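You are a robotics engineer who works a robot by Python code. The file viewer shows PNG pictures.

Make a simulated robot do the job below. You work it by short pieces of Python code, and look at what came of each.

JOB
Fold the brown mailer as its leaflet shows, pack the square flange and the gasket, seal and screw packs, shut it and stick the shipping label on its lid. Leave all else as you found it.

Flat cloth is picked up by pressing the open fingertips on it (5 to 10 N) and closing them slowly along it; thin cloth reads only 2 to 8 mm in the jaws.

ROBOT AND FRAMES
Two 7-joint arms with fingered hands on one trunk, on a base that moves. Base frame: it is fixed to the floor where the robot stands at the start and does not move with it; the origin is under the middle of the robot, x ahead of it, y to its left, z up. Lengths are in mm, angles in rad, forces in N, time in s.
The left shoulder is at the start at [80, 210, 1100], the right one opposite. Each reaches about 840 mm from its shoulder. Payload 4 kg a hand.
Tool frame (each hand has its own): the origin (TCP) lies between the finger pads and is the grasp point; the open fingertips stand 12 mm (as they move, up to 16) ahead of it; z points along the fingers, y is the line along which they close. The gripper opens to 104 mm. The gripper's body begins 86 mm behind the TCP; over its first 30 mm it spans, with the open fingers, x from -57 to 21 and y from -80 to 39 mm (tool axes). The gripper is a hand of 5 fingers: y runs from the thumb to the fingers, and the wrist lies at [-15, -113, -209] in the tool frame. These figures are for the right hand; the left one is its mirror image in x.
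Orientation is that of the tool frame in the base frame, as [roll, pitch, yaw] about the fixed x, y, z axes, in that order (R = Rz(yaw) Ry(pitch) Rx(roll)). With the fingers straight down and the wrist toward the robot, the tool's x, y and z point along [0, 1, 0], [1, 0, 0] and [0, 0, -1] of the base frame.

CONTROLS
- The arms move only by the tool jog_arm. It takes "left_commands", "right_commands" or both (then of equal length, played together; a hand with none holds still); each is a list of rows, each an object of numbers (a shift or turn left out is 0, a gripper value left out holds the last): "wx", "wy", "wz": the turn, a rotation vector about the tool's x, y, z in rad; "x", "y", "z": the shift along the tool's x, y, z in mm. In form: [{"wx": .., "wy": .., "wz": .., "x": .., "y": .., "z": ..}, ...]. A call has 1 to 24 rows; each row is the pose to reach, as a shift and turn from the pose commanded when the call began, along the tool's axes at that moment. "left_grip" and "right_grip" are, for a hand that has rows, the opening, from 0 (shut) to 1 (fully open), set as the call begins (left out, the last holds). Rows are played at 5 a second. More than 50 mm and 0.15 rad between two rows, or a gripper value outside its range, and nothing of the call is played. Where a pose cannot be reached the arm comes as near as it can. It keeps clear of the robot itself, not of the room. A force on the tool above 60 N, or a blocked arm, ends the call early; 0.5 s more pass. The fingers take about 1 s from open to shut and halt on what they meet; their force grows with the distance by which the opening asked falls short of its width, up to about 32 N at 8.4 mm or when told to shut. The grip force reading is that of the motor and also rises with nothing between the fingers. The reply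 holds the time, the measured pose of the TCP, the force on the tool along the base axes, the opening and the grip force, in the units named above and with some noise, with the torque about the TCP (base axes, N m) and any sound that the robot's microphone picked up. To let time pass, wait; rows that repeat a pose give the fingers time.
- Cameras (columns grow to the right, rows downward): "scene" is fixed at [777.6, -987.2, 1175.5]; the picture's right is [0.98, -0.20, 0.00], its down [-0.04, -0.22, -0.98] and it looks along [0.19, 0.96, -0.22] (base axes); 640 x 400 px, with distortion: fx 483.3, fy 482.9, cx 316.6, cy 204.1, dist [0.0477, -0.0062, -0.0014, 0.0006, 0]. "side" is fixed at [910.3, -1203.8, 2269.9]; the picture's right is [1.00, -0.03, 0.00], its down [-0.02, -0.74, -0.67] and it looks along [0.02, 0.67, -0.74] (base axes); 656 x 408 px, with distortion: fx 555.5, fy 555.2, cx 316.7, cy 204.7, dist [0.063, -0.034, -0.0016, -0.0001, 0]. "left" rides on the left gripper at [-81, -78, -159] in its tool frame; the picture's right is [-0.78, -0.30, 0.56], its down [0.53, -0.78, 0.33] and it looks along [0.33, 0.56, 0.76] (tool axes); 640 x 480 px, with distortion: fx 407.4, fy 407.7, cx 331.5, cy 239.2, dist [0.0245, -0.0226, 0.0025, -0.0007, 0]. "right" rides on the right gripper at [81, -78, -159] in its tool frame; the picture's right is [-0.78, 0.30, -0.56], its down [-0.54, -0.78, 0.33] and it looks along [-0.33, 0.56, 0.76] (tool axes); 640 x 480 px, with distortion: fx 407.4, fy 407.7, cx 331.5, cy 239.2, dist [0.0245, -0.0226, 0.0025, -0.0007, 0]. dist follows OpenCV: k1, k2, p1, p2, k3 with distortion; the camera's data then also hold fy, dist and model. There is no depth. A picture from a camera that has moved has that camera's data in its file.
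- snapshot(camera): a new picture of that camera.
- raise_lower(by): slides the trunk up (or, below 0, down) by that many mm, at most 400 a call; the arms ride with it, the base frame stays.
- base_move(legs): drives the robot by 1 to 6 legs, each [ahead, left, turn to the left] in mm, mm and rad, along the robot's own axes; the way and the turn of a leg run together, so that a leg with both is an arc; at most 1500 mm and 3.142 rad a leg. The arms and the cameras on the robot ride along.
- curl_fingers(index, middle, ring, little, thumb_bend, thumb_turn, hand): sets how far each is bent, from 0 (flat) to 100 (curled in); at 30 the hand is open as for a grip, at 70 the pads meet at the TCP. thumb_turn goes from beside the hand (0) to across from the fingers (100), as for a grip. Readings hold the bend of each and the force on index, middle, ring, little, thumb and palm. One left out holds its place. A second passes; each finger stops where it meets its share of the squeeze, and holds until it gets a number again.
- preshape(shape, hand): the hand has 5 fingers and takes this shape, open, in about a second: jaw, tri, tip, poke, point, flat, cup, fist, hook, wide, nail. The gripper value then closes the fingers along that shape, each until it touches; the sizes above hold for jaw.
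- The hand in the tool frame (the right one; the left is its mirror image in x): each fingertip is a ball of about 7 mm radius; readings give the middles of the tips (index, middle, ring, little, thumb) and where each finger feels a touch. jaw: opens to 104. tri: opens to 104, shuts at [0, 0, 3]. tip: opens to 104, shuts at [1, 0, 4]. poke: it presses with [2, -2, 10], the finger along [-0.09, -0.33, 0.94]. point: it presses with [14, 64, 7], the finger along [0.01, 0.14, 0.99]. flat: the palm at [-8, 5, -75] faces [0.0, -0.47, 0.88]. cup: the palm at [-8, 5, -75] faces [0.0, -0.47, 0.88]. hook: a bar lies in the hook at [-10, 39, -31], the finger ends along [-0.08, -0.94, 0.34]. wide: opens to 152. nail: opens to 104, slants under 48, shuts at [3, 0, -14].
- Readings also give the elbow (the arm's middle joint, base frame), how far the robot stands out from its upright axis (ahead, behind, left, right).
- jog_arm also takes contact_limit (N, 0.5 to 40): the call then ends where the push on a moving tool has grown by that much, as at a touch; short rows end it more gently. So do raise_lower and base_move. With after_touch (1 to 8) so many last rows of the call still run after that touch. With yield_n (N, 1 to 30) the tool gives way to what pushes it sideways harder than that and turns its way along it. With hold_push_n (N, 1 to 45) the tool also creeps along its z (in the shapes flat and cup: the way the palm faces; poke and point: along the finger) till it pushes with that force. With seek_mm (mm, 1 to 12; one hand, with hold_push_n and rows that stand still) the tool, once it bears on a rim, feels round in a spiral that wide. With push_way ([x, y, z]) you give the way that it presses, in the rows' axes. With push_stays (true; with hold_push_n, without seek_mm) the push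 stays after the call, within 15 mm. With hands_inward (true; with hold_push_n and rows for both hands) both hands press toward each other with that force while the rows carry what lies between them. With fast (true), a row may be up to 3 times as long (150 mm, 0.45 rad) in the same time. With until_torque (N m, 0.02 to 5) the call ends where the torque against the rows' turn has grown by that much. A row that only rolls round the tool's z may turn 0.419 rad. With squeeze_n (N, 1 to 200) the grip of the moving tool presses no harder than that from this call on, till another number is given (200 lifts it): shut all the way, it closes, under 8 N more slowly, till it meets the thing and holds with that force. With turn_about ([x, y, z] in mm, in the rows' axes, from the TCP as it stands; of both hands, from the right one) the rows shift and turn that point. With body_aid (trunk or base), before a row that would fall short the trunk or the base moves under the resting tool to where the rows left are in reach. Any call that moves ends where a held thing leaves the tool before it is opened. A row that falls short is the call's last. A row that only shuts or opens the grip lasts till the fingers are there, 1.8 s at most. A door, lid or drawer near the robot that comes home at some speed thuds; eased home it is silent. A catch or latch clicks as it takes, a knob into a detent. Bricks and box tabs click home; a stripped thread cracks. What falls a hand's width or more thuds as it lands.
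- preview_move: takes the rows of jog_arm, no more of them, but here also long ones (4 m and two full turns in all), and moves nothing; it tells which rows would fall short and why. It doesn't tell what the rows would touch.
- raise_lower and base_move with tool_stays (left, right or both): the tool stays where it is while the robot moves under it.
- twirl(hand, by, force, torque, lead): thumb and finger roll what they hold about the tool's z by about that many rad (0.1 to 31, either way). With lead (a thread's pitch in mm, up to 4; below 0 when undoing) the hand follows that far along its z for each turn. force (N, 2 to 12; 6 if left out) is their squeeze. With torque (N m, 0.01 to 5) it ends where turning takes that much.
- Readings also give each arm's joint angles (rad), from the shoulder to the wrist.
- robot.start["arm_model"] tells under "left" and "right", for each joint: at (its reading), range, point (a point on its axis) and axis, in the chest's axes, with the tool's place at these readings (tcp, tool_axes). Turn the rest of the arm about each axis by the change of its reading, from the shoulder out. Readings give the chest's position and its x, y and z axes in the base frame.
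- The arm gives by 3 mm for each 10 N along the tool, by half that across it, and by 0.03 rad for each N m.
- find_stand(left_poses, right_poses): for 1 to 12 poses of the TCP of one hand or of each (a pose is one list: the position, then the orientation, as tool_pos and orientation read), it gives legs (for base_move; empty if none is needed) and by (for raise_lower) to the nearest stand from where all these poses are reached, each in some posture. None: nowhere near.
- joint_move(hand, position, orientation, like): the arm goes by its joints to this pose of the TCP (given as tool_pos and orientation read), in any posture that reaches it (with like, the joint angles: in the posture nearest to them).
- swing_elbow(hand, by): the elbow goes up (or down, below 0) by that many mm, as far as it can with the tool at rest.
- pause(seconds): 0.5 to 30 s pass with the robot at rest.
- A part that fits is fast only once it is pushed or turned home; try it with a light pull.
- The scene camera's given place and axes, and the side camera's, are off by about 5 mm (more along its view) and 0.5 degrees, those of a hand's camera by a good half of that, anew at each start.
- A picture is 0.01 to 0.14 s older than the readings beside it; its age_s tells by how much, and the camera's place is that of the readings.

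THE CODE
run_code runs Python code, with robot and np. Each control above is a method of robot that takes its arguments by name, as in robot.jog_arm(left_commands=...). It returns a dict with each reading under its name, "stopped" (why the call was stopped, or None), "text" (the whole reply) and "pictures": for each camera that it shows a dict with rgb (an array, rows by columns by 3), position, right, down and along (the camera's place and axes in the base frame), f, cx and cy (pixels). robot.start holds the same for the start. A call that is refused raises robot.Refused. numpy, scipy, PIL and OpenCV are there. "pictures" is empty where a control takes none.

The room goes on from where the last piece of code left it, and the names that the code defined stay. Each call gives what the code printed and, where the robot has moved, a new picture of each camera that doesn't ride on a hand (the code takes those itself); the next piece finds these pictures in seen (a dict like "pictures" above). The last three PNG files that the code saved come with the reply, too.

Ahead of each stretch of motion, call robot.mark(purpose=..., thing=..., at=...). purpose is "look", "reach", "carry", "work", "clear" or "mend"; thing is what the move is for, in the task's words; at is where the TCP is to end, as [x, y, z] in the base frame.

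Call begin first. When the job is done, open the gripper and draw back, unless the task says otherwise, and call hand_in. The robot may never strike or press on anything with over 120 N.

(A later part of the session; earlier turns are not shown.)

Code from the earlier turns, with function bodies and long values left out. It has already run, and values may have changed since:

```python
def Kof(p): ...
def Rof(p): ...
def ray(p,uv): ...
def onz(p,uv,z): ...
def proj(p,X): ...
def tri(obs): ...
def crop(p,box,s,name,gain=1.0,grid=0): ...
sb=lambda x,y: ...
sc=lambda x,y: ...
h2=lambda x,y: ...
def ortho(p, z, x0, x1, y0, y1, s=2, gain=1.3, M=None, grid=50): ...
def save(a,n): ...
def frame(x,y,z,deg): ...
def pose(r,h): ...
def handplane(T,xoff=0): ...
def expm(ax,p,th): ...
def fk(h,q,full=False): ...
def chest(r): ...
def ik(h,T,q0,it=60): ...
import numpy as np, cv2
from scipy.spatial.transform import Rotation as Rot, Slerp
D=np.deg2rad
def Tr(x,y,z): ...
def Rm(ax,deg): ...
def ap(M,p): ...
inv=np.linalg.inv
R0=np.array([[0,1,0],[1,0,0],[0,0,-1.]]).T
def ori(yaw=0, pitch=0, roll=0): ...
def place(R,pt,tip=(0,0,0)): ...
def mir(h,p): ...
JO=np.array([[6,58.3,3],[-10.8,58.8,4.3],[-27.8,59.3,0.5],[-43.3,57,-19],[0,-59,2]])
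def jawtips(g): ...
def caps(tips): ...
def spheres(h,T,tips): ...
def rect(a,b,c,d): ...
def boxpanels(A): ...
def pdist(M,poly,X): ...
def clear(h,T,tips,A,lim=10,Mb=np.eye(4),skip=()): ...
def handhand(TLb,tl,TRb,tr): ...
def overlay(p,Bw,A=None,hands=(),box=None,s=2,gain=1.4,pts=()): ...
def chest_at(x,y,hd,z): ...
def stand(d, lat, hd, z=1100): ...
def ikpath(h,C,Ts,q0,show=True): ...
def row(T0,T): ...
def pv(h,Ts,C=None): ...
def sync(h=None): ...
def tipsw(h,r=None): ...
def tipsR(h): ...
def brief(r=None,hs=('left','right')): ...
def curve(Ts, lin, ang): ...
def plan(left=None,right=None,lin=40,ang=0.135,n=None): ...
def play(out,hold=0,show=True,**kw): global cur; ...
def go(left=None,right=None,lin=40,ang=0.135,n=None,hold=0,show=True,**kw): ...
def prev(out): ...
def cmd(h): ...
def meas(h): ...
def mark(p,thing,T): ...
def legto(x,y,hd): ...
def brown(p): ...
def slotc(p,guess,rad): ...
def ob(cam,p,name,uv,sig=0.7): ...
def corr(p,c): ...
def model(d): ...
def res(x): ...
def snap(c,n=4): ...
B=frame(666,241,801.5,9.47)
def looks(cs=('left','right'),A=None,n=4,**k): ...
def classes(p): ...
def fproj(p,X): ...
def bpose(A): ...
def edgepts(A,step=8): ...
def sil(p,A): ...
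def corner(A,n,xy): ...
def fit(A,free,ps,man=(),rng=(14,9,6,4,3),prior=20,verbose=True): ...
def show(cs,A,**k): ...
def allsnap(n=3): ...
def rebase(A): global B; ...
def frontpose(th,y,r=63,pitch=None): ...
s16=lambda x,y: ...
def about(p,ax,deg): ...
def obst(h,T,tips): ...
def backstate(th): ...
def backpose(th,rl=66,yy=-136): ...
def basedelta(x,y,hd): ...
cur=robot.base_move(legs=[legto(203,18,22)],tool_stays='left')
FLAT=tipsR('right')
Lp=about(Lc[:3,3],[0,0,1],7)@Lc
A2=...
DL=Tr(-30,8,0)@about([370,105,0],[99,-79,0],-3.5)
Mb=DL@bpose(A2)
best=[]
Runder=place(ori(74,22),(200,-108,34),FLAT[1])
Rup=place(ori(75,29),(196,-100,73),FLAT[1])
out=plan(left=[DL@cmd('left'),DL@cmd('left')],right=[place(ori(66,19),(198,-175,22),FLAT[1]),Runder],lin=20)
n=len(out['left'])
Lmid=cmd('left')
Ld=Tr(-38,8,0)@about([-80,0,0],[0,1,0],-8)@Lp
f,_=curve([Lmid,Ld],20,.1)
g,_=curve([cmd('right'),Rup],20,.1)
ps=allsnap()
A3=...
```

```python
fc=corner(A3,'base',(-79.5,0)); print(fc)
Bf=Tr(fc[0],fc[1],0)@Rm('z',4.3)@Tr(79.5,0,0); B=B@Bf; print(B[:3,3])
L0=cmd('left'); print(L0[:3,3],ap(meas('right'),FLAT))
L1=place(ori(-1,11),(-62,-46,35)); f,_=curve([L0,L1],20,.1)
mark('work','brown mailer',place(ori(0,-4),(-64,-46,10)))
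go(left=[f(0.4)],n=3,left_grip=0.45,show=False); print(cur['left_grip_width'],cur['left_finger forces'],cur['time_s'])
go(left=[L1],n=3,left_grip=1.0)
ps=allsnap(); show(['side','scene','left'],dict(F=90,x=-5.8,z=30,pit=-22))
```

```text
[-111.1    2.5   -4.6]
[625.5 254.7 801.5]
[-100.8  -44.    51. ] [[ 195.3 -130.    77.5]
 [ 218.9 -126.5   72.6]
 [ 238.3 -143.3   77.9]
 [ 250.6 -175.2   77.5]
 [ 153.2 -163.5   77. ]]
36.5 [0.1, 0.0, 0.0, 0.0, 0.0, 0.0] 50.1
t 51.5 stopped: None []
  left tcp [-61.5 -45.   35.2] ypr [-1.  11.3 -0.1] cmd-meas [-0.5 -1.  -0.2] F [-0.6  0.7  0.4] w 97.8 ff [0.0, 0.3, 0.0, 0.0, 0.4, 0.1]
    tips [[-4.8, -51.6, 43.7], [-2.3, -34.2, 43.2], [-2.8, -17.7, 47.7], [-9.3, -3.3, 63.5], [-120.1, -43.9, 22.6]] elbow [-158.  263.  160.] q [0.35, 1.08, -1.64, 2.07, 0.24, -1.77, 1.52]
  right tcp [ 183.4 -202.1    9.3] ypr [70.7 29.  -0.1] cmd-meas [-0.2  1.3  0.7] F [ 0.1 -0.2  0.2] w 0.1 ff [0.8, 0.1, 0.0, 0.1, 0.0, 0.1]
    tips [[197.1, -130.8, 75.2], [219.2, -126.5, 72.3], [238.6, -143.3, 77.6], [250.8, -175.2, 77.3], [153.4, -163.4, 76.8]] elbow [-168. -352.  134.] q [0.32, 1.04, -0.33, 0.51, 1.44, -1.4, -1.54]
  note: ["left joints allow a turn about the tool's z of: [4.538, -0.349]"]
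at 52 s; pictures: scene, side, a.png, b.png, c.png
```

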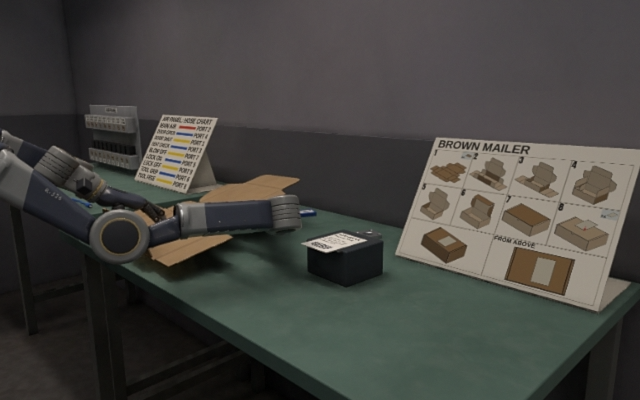

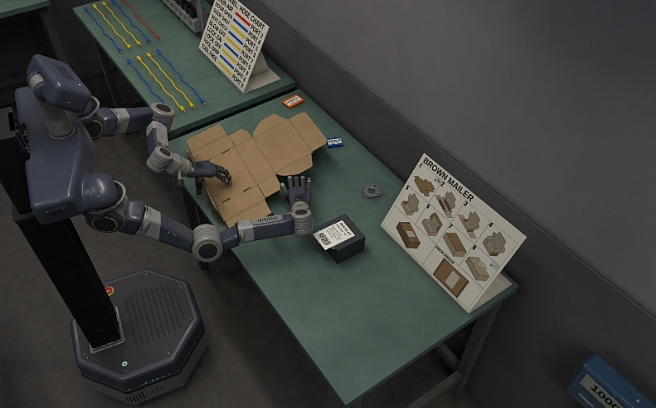

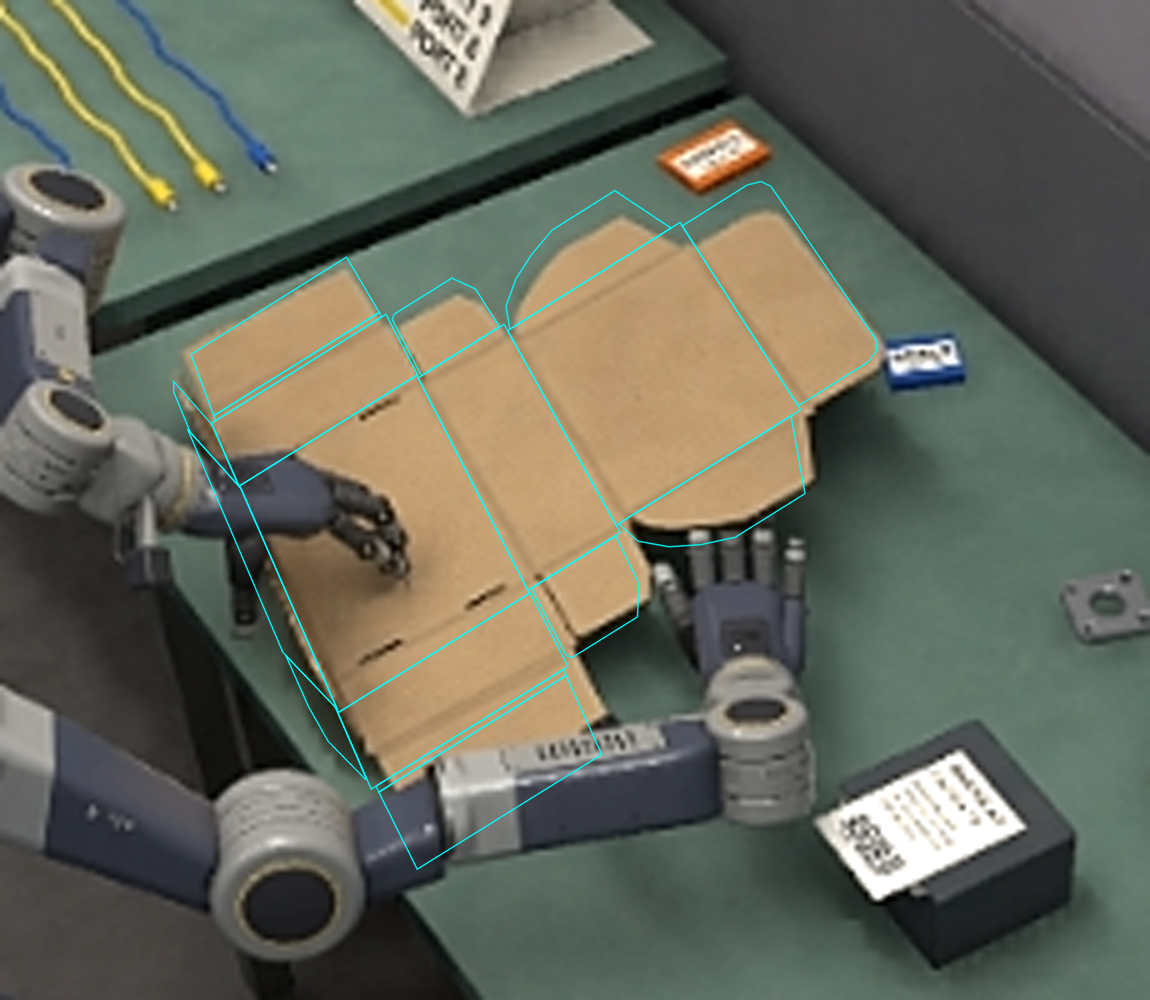

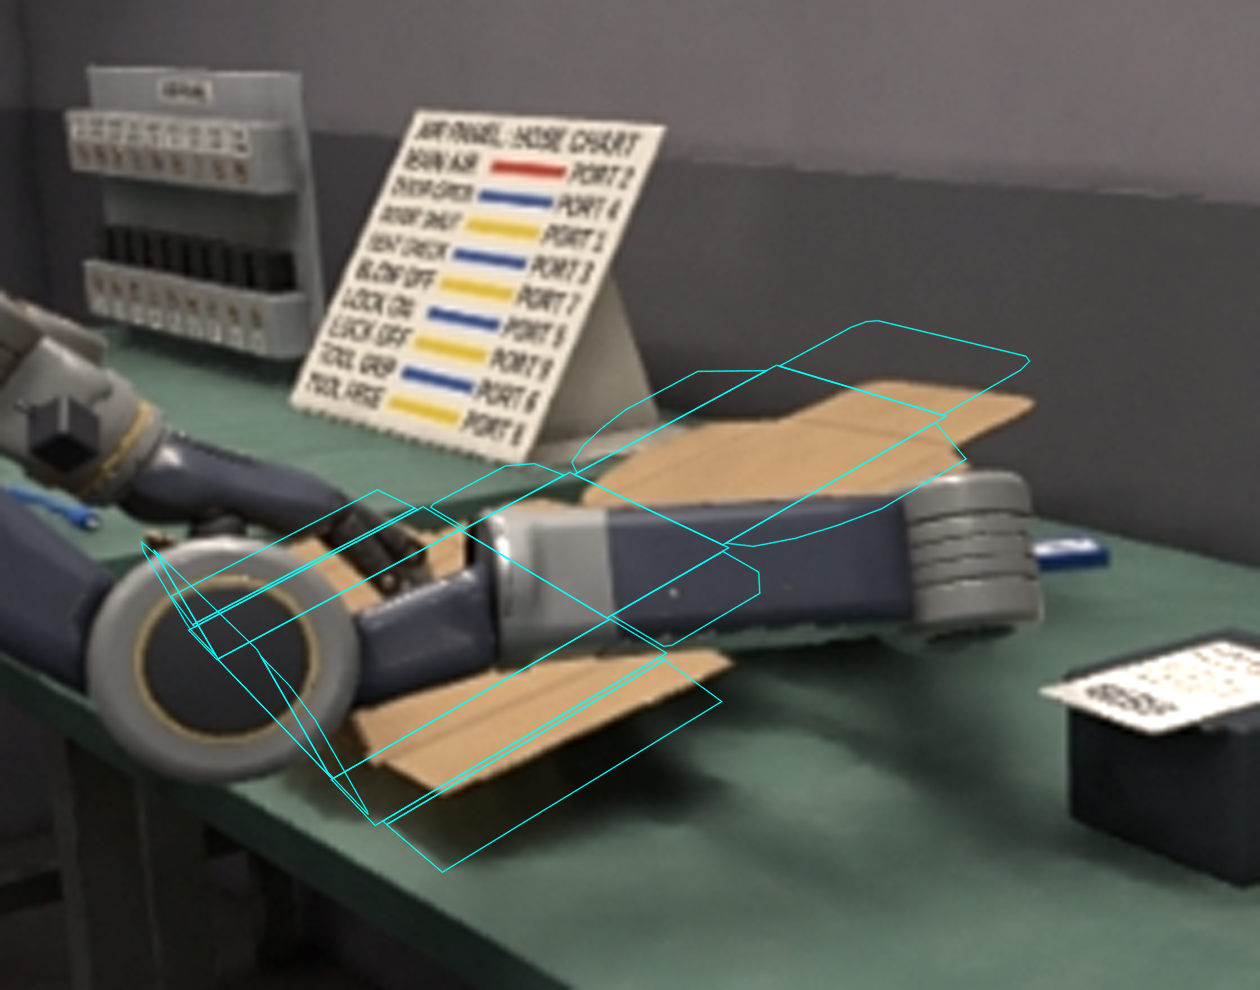

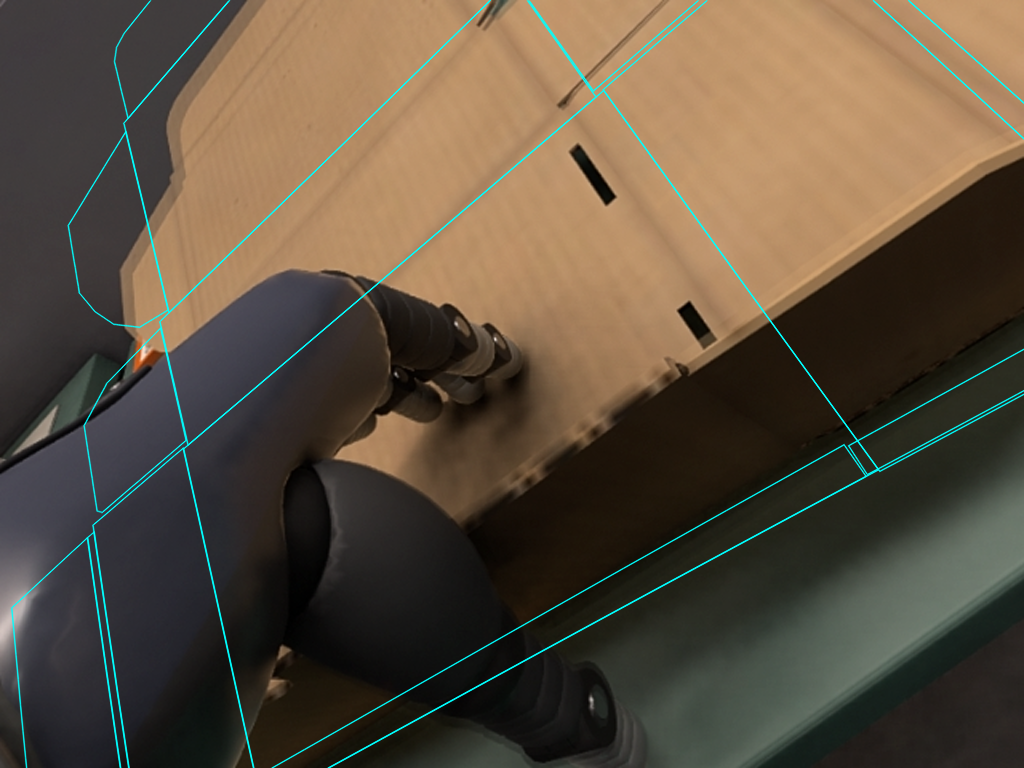

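```python
ps=allsnap(1)
A3=fit(dict(F=90,x=2,y=0,z=35,yaw=0,pit=-17,rol=-7,Wr=2),['x','y','z','yaw','pit','rol','Wr'],ps,rng=(25,18,14,9,6,4,3)); show(['side','right','left'],A3)
print(clear('right',meas('right'),tipsR('right'),A3,25,Mb=bpose(A3)),clear('left',meas('left'),tipsR('left'),A3,15,Mb=bpose(A3)))
print([corner(A3,'Wr',xy) for xy in [(25,-44),(45,-58),(68,-69),(125,-69)]],[corner(A3,'base',xy) for xy in [(-79.5,-126),(-79.5,126),(79.5,126),(79.5,-126)]],corner(A3,'Il',(76,73)),corner(A3,'Il',(76,-73)))
```

```text
fit {'x': '-4.2(0.4)', 'y': '2.3(1.1)', 'z': '33.9(0.7)', 'yaw': '1.6(0.1)', 'pit': '-15.7(0.2)', 'rol': '-3.0(0.1)', 'Wr': '7.9(1.2)'} n [0, 5, 48, 215] med 1.05
[('Kr', 'thumb3', 2.7), ('lid', 'index3', 22.4), ('Wr', 'index2', 5.6)] [('base', 'middle3', -0.5), ('F', 'thumb1', -4.1)]
[array([ 171.2, -150.5,   95.9]), array([ 190.1, -163.7,  103.8]), array([ 212. , -173.9,  112.1]), array([ 266.9, -172.4,  127.5])] [array([ -78.8, -125.7,   17.9]), array([-82.2, 125.9,   5.1]), array([ 70.8, 130.2,  48.1]), array([  74.3, -121.5,   60.9])] [-78.1 284.9  -1.3] [ 62.4 288.8  38.2]
at 52 s; pictures: a.png, b.png, c.png
```

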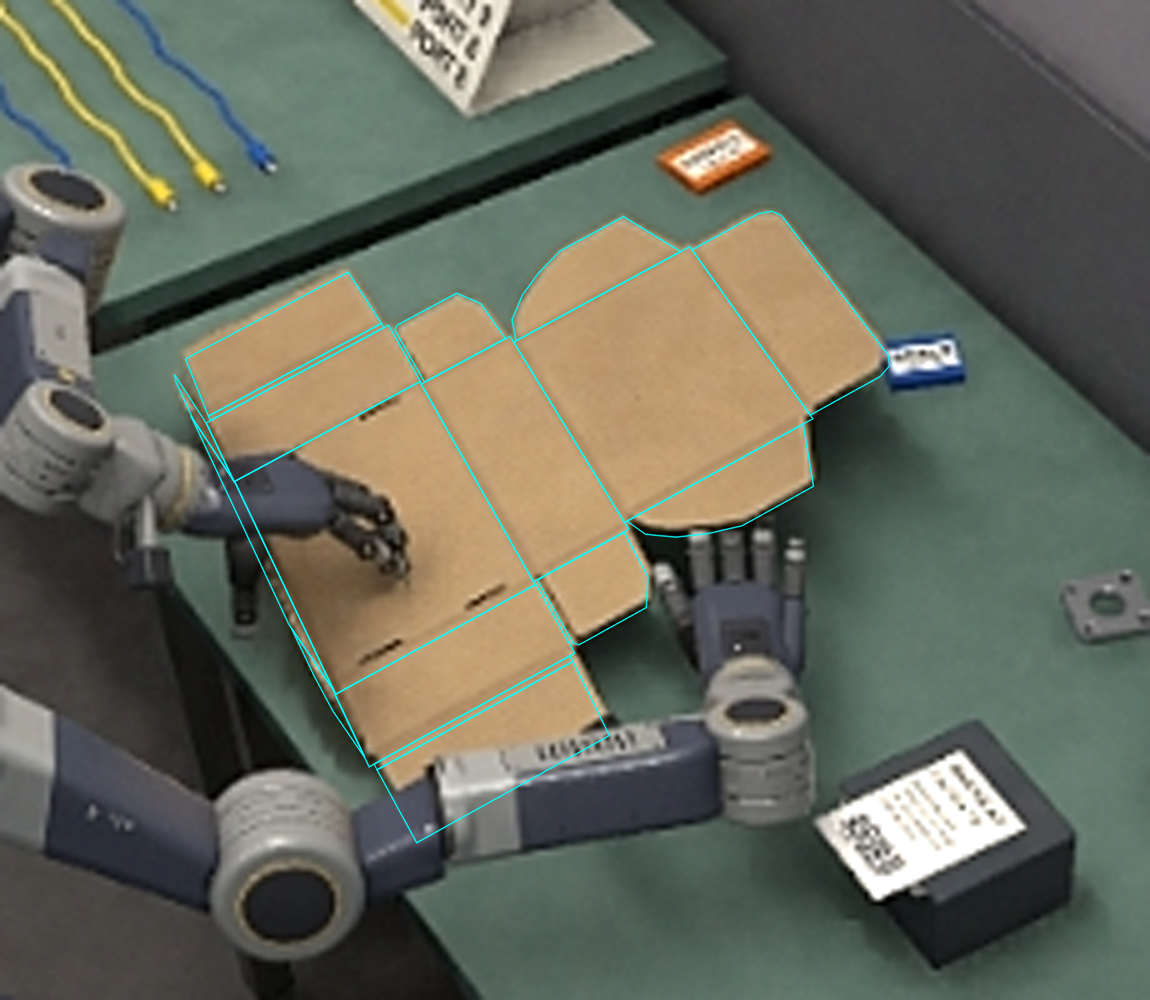

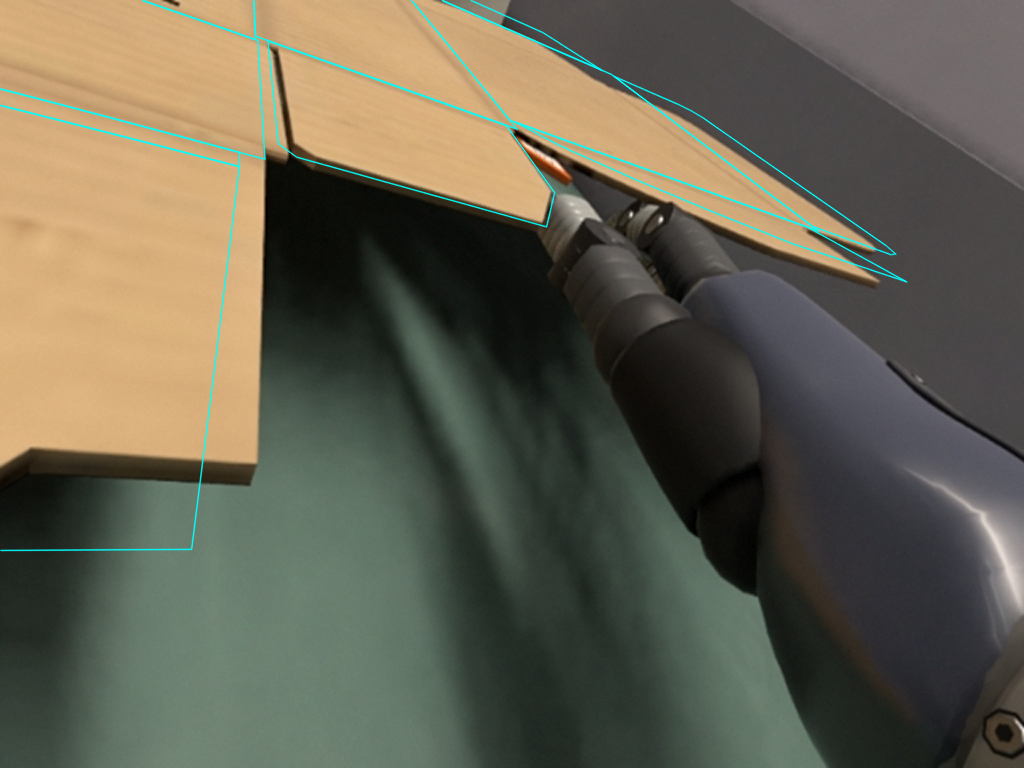

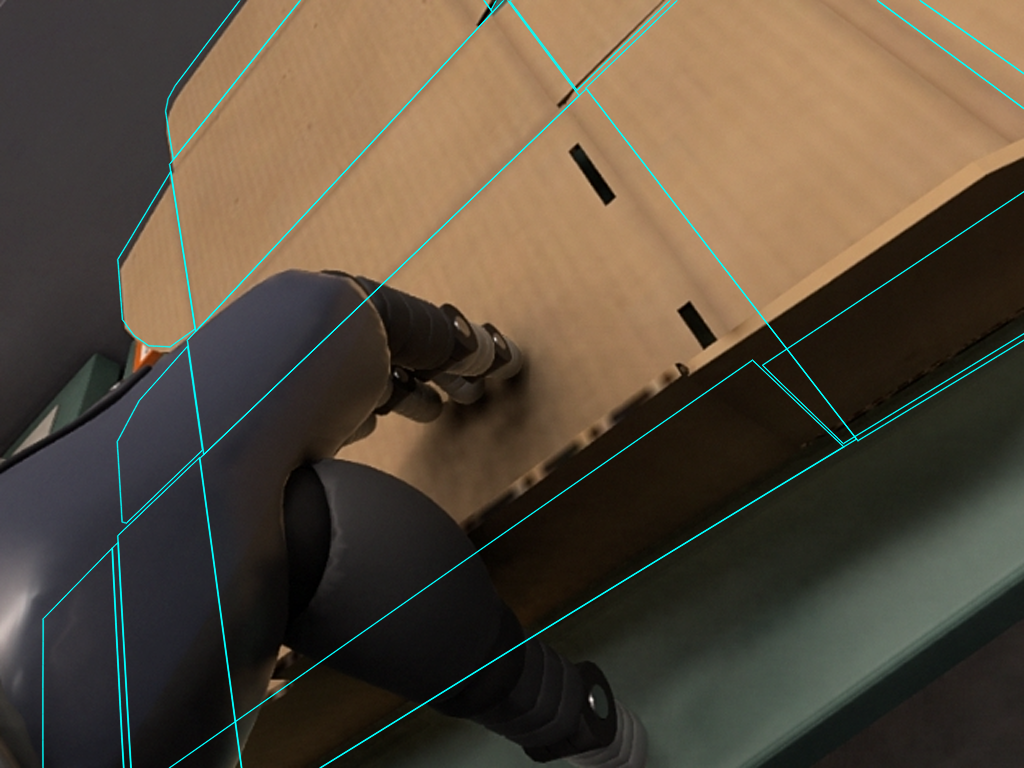

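```python
L2=place(ori(0,-4),(-63,-46,12))
go(left=[L2],lin=8,ang=0.05,hold=1)
ps=allsnap()
A3=fit(dict(F=88,x=2,z=1,yaw=1,K=35,lid=8,Wr=15),['x','y','z','yaw','pit','K','lid','Wr'],ps,rng=(25,18,14,9,6,4,3)); show(['side','right','scene'],A3)
```

```text
t 53.9 stopped: None []
  left tcp [-60.2 -46.9  15.3] ypr [ 0.  -2.4  0.1] cmd-meas [-2.8  0.9 -3.3] F [ 0.8  2.  10.6] w 103.4 ff [0.1, 10.0, 0.0, 0.0, 0.0, 0.0]
    tips [[-2.9, -52.6, 10.1], [-0.9, -35.1, 9.1], [-0.7, -18.5, 13.2], [-3.4, -4.4, 30.6], [-118.7, -46.6, 16.0]] elbow [-163.  257.  152.] q [0.34, 1.05, -1.49, 1.94, 0.49, -1.74, 1.4]
  right tcp [ 183.7 -203.8    8.3] ypr [70.7 28.8 -0.1] cmd-meas [-0.6  3.1  1.7] F [ 1.  -1.3 -3.9] w 0.1 ff [3.7, 0.1, 0.0, 0.0, 0.0, 0.1]
    tips [[197.5, -132.4, 74.0], [219.6, -128.1, 71.0], [239.0, -144.9, 76.4], [251.3, -176.8, 76.1], [155.5, -165.2, 76.7]] elbow [-168. -352.  134.] q [0.32, 1.04, -0.33, 0.51, 1.44, -1.4, -1.54]
  note: ["left joints allow a turn about the tool's z of: [4.014, -1.745]"]
fit {'x': '-0.6(0.2)', 'y': '8.4(0.7)', 'z': '2.4(0.4)', 'yaw': '2.7(0.1)', 'pit': '-0.8(0.2)', 'K': '26.5(0.7)', 'lid': '6.0(0.8)', 'Wr': '25.3(0.8)'} n [33, 32, 84, 211] med 0.59
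at 54 s; pictures: scene, side, a.png, b.png, c.png
```

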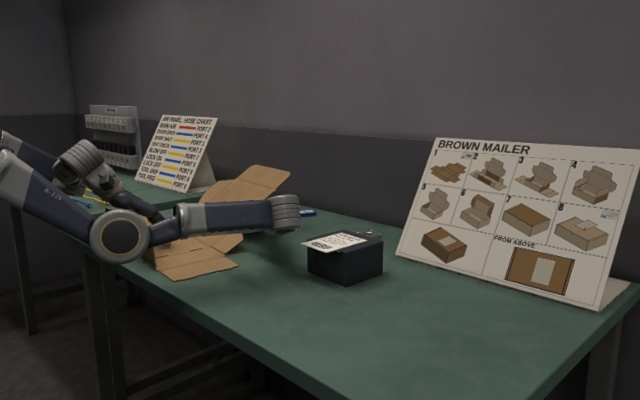

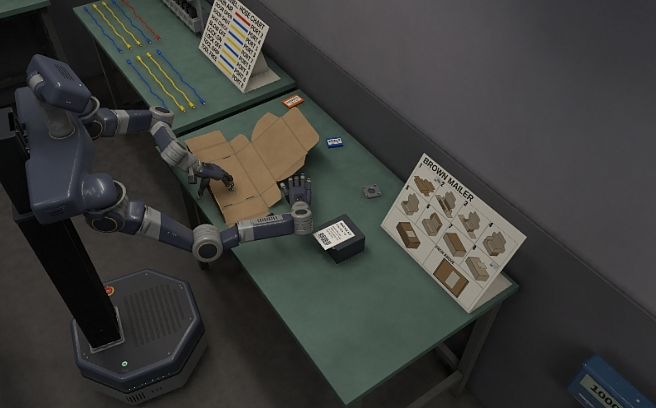

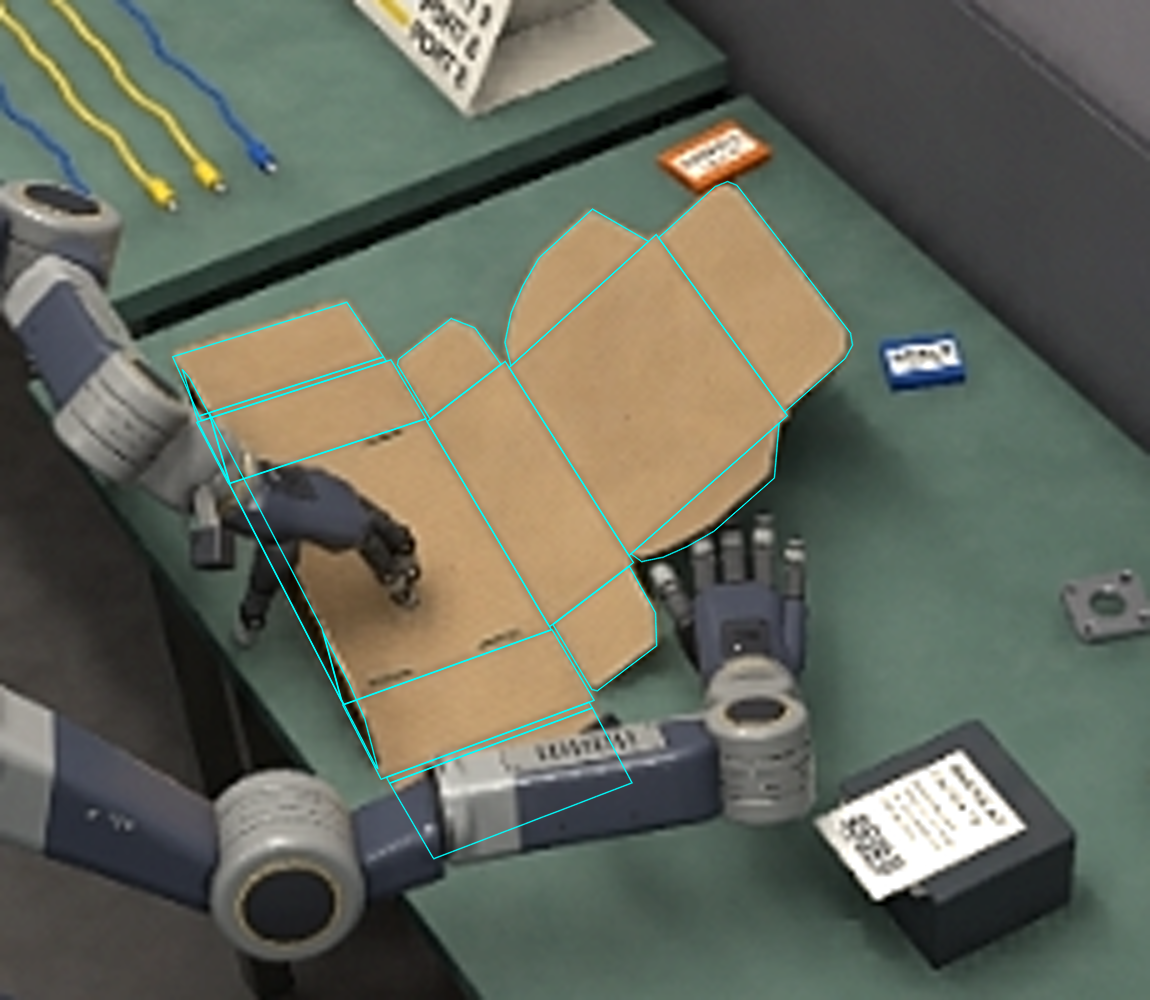

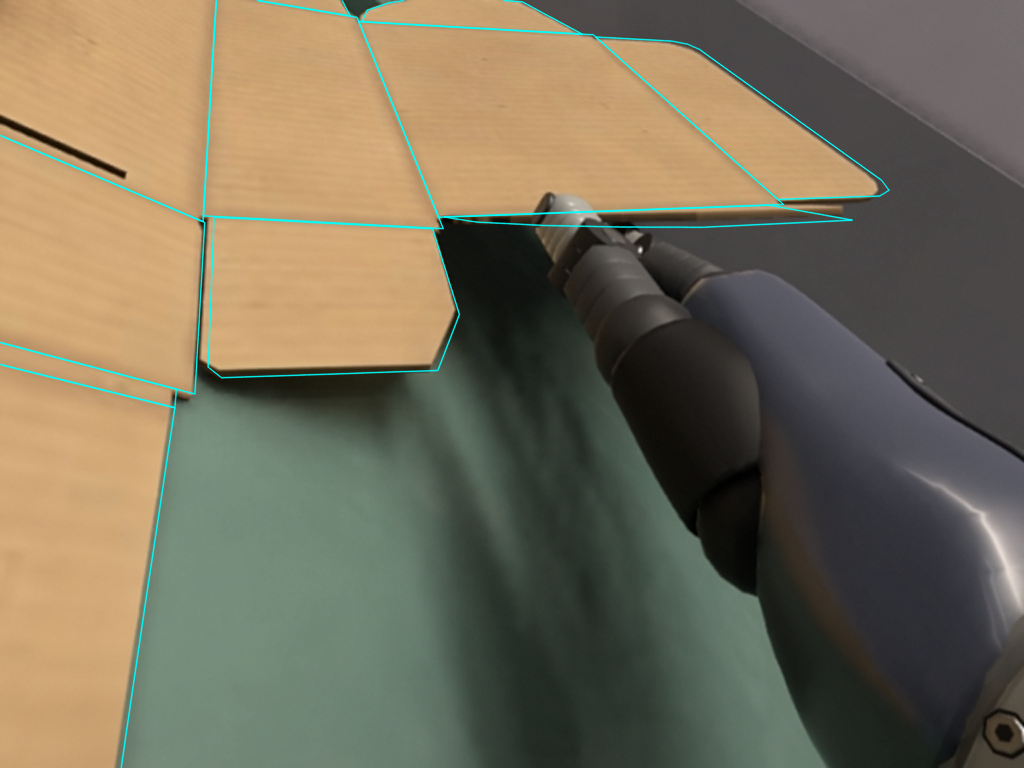

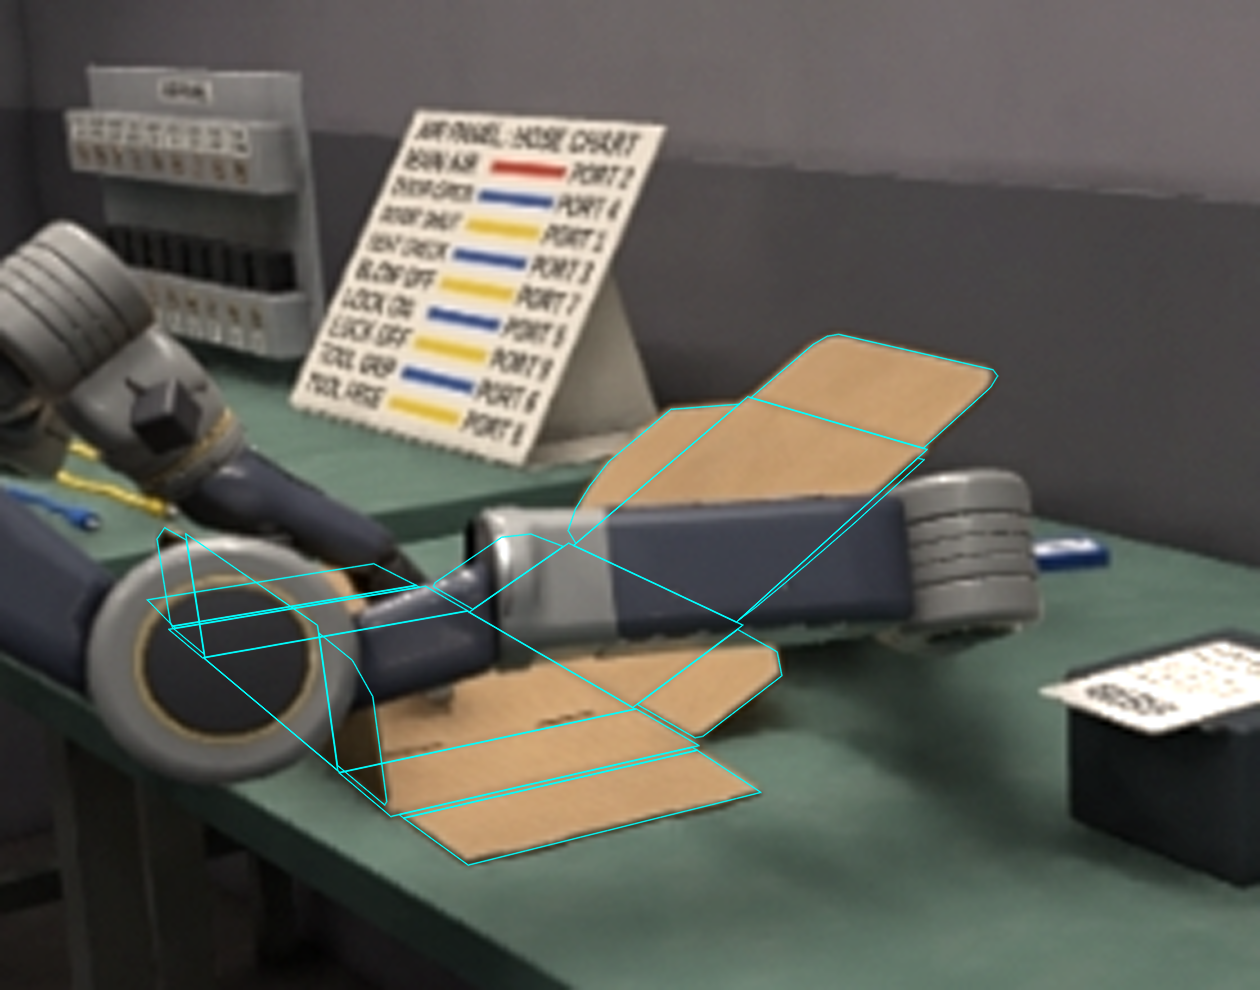

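```python
A=rebase(A3); A.update(z=0.5,pit=0); FLAT=tipsR('right')
Rc=cmd('right'); print(Rot.from_matrix(Rc[:3,:3]@R0.T).as_euler('ZYX',degrees=True), ap(inv(boxpanels(A)['lid'][0])@meas('right'),FLAT))
def rollf(R,deg,d=(0,0.73,0.68)): return R@Rot.from_rotvec(np.array(d)/np.linalg.norm(d)*D(deg)).as_matrix()
def backstate(K): return dict(F=88,K=K,lid=np.interp(K,[26,60,114],[6,6,11]),Wr=np.interp(K,[26,45,70],[25,20,8]))
def backpose(K):
    S=backstate(K); M=boxpanels(S)['lid'][0]
    c=ap(M,[np.interp(K,[26,60],[72,48]),np.interp(K,[26,34,48],[-149,-122,-98]),np.interp(K,[26,34,48],[6,-5,-8.5])])
    return place(rollf(ori(np.interp(K,[26,34,48,65,114],[68,74,90,100,100]),np.interp(K,[26,60,114],[29,29,22])),-np.interp(K,[26,34,60,114],[0,3,28,55])),c,FLAT[0])
for K in (26,30,34,41,48,56,65,80,100,114):
    T=backpose(K); print(K,ap(T,FLAT[[0,4]]).round(0).tolist(),clear('right',T,FLAT,backstate(K),10),obst('right',T,FLAT)[0],handhand(meas('left'),JO,T,FLAT)[0],clear('left',meas('left'),JO,backstate(K),40,skip=('base','F','Fl','Fr','Sr','Kr','K')))
prev(plan(right=[backpose(K) for K in (34,48,65,90,114)]))
```

```text
[ 68. -29.  -0.] [[  58.  -149.9   11.4]
 [  75.2 -146.7   -3.1]
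 [  93.8 -164.3   -8.5]
 [ 102.7 -196.8  -14.5]
 [  22.7 -180.7   37. ]]
26 [[207.0, -149.0, 76.0], [163.0, -180.0, 79.0]] [('Wr', 'index2', -1.9)] ('label', 'wrist', 13.0) 194.3 [('table', 'middle3', 3.3)]
30 [[202.0, -135.0, 79.0], [160.0, -169.0, 80.0]] [('Wr', 'index1', -4.4)] ('label', 'wrist', 17.0) 185.4 [('table', 'middle3', 3.3)]
34 [[197.0, -122.0, 81.0], [158.0, -158.0, 82.0]] [('lid', 'index3', 0.8), ('Wr', 'thumb3', -7.2)] ('label', 'wrist', 23.0) 177.1 [('table', 'middle3', 3.3)]
41 [[184.0, -110.0, 90.0], [151.0, -152.0, 88.0]] [('lid', 'index3', -3.4), ('Wr', 'thumb3', -8.7)] ('label', 'wrist', 37.0) 169.4 [('table', 'middle3', 3.3)]
48 [[171.0, -98.0, 97.0], [146.0, -145.0, 92.0]] [('lid', 'index2', -5.2), ('Wr', 'thumb3', -7.7)] ('label', 'wrist', 51.0) 161.7 [('table', 'middle3', 3.3)]
56 [[154.0, -98.0, 104.0], [135.0, -147.0, 96.0]] [('lid', 'index2', -3.4), ('Wr', 'thumb3', -4.7)] ('label', 'wrist', 62.0) 151.5 [('table', 'middle3', 3.3)]
65 [[135.0, -98.0, 112.0], [123.0, -149.0, 102.0]] [('lid', 'index2', -1.2), ('Wr', 'thumb3', -2.2)] ('label', 'cam', 77.0) 137.3 [('table', 'middle3', 3.3)]
80 [[103.0, -98.0, 122.0], [94.0, -150.0, 112.0]] [('lid', 'index3', 0.3), ('Wr', 'thumb3', -3.8)] ('label', 'cam', 90.0) 115.0 [('table', 'middle3', 3.3)]
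100 [[58.0, -98.0, 123.0], [54.0, -150.0, 112.0]] [('lid', 'index3', 0.3), ('Wr', 'thumb3', -2.9)] ('label', 'cam', 110.0) 78.8 [('table', 'middle3', 3.3)]
114 [[28.0, -98.0, 114.0], [27.0, -150.0, 103.0]] [('lid', 'index3', 0.3), ('Wr', 'thumb3', -2.0)] ('label', 'cam', 122.0) 49.7 [('lid', 'palm', 27.7), ('tuck', 'wrist', 34.7), ('table', 'middle3', 3.3)]
preview (10 rows): ['right hand would fall short: row 2, 3, 4, 5, 6, 7 (row 2: joint 4 at its end (1 is at the shoulder); short by 11.0 mm and 0.105 rad; another posture of the arm reaches the last pose; with body_aid the robot looks for a place from which the rows are in reach)']
at 54 s; pictures: scene, side
```

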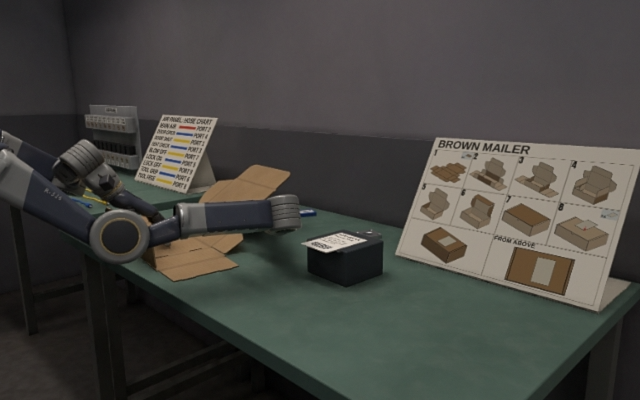

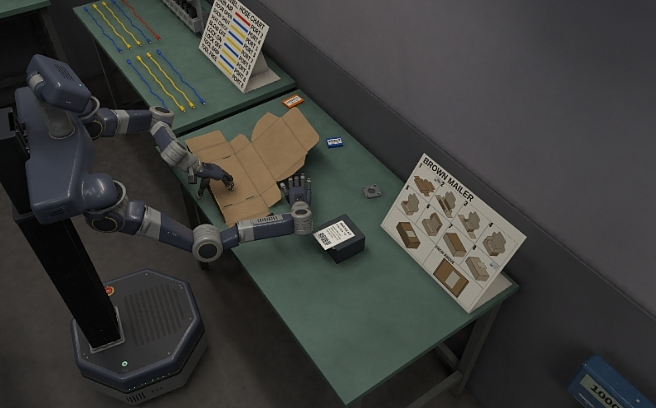

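```python
def wingneed(T,S,h='right',w='Wr',tips=None):
    Sp,Rr,N=spheres(h,T,FLAT if tips is None else tips)
    for a in range(60,-1,-2):
        M,poly=boxpanels({**S,w:a})[w]; d=pdist(M,poly,Sp)-Rr
        if d.min()<0: return a,N[d.argmin()]
    return 0,None
def backpose(K):
    S=backstate(K); M,poly=boxpanels(S)['lid']
    R=rollf(ori(np.interp(K,[26,34,48,65,90,114],[68,70,75,83,93,98]),np.interp(K,[26,60,114],[29,29,24])),-np.interp(K,[26,34,48,70,114],[0,6,24,42,60]))
    rl=np.interp(K,[26,34,60],[58,54,46]); y=np.interp(K,[26,30,36,48],[-150,-132,-112,-100]); n=np.interp(K,[26,30,36],[11,2,-8])
    T=place(R,ap(M,[rl,y,n]),FLAT[0])
    if K>=36:
        for _ in range(4):
            Sp,Rr,N=spheres('right',T,FLAT); d=(pdist(M,poly,Sp)-Rr).min(); T=Tr(*(M[:3,2]*d))@T
    return T
for K in (26,30,36,42,48,56,65,80,100,114):
    T=backpose(K); print(K,ap(T,FLAT[[0,4]]).round(0).tolist(),clear('right',T,FLAT,backstate(K),10,skip=('Wr',)),wingneed(T,backstate(K)),obst('right',T,FLAT)[0],handhand(meas('left'),JO,T,FLAT)[0])
prev(plan(right=[backpose(K) for K in (30,36,48,65,90,114)]))
```

```text
26 [[192.0, -150.0, 73.0], [149.0, -181.0, 75.0]] [] (30, 'index2') ('label', 'wrist', 14.0) 183.8
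30 [[190.0, -132.0, 72.0], [148.0, -164.0, 73.0]] [('lid', 'index3', 9.4)] (34, 'index3') ('label', 'wrist', 19.0) 172.1
36 [[189.0, -112.0, 72.0], [148.0, -146.0, 71.0]] [('lid', 'index3', -0.0)] (60, 'index3') ('label', 'wrist', 28.0) 161.4
42 [[181.0, -106.0, 80.0], [143.0, -143.0, 75.0]] [('lid', 'index2', -0.0)] (60, 'index2') ('label', 'wrist', 39.0) 156.4
48 [[174.0, -100.0, 86.0], [140.0, -140.0, 78.0]] [('lid', 'index2', -0.0)] (60, 'index2') ('label', 'wrist', 49.0) 152.0
56 [[159.0, -100.0, 97.0], [129.0, -143.0, 86.0]] [('lid', 'index2', -0.0)] (60, 'index2') ('label', 'wrist', 59.0) 146.7
65 [[140.0, -100.0, 108.0], [117.0, -146.0, 95.0]] [('lid', 'index2', -0.0)] (60, 'index2') ('label', 'wrist', 74.0) 140.8
80 [[106.0, -100.0, 120.0], [91.0, -149.0, 107.0]] [('lid', 'index2', -0.0)] (60, 'index2') ('label', 'wrist', 96.0) 116.9
100 [[58.0, -100.0, 121.0], [53.0, -151.0, 107.0]] [('lid', 'index3', -0.0)] (16, 'thumb3') ('label', 'cam', 112.0) 79.4
114 [[29.0, -100.0, 112.0], [29.0, -152.0, 99.0]] [('lid', 'index3', 0.0)] (12, 'thumb3') ('label', 'cam', 118.0) 51.0
preview (10 rows): ['every row is in reach']
at 54 s; pictures: scene, side
```

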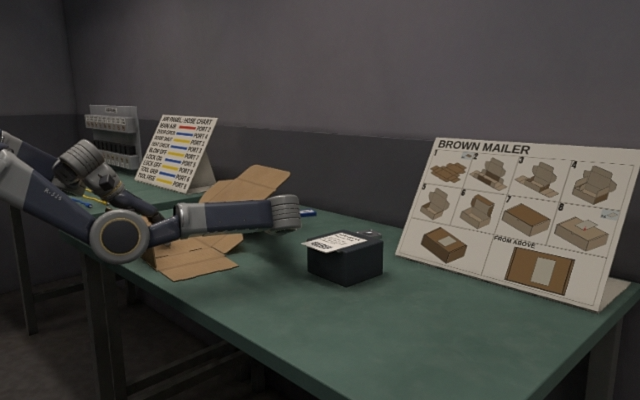

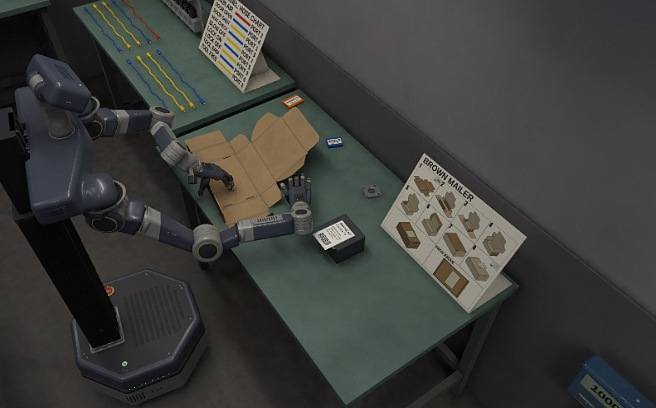

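```python
Lh=Tr(0,0,-4)@about(ap(meas('left'),tipsR('left')*[-1,1,1])[1],[1,0,0],3)@cmd('left')
mark('work','brown mailer',backpose(114))
go(left=[Lh],n=2,show=False); print(cur['left_force'],cur['left_finger forces'])
go(right=[backpose(K) for K in (30,36,42,48,56,65,80,95)],lin=16,ang=0.09,hold=1)
ps=allsnap()
A3=fit(dict(F=88,z=1,K=95,lid=8,Wr=15),['x','y','z','yaw','pit','K','lid','Wr'],ps,rng=(14,9,6,4,3)); show(['side','left','scene'],A3)
```

```text
[0.9, 2.1, 13.9] [0.0, 14.5, 0.1, 0.0, 0.0, 0.1]
t 58.9 stopped: None []
  left tcp [-64.9 -50.9  15. ] ypr [-2.3 -2.1  3. ] cmd-meas [ 0.  -0.6 -7.4] F [-5.3  2.5 16.5] w 98.2 ff [0.0, 16.1, 0.0, 0.1, 0.0, 0.1]
    tips [[-7.9, -58.7, 9.8], [-5.0, -42.7, 8.9], [-4.3, -24.9, 14.7], [-6.4, -11.7, 33.2], [-123.9, -49.8, 15.4]] elbow [-143.  247.  155.] q [0.29, 1.08, -1.5, 1.92, 0.5, -1.79, 1.41]
  right tcp [ 144.9 -159.8   99.6] ypr [127.4  10.1 -50.3] cmd-meas [-0.4  1.3 -1.1] F [ 0.   0.5 -0.1] w 96.0 ff [0.0, 0.0, 0.1, 0.0, 0.1, 0.0]
    tips [[67.2, -102.0, 123.5], [80.3, -84.7, 133.8], [92.8, -87.6, 156.6], [112.9, -106.2, 177.1], [62.3, -152.5, 109.3]] elbow [-178. -348.  133.] q [0.29, 1.06, -0.38, 0.8, 1.51, -1.66, -2.32]
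  note: ["right joints allow a turn about the tool's z of: [4.712, -1.047]"]
fit {'x': '-10.3(0.3)', 'y': '5.3(0.9)', 'z': '3.1(0.4)', 'yaw': '6.7(0.1)', 'pit': '-1.5(0.2)', 'K': '92.1(0.9)', 'lid': '7.2(1.4)', 'Wr': '48.6(2.4)'} n [18, 22, 73, 105] med 0.6
at 59 s; pictures: scene, side, a.png, b.png, c.png
```

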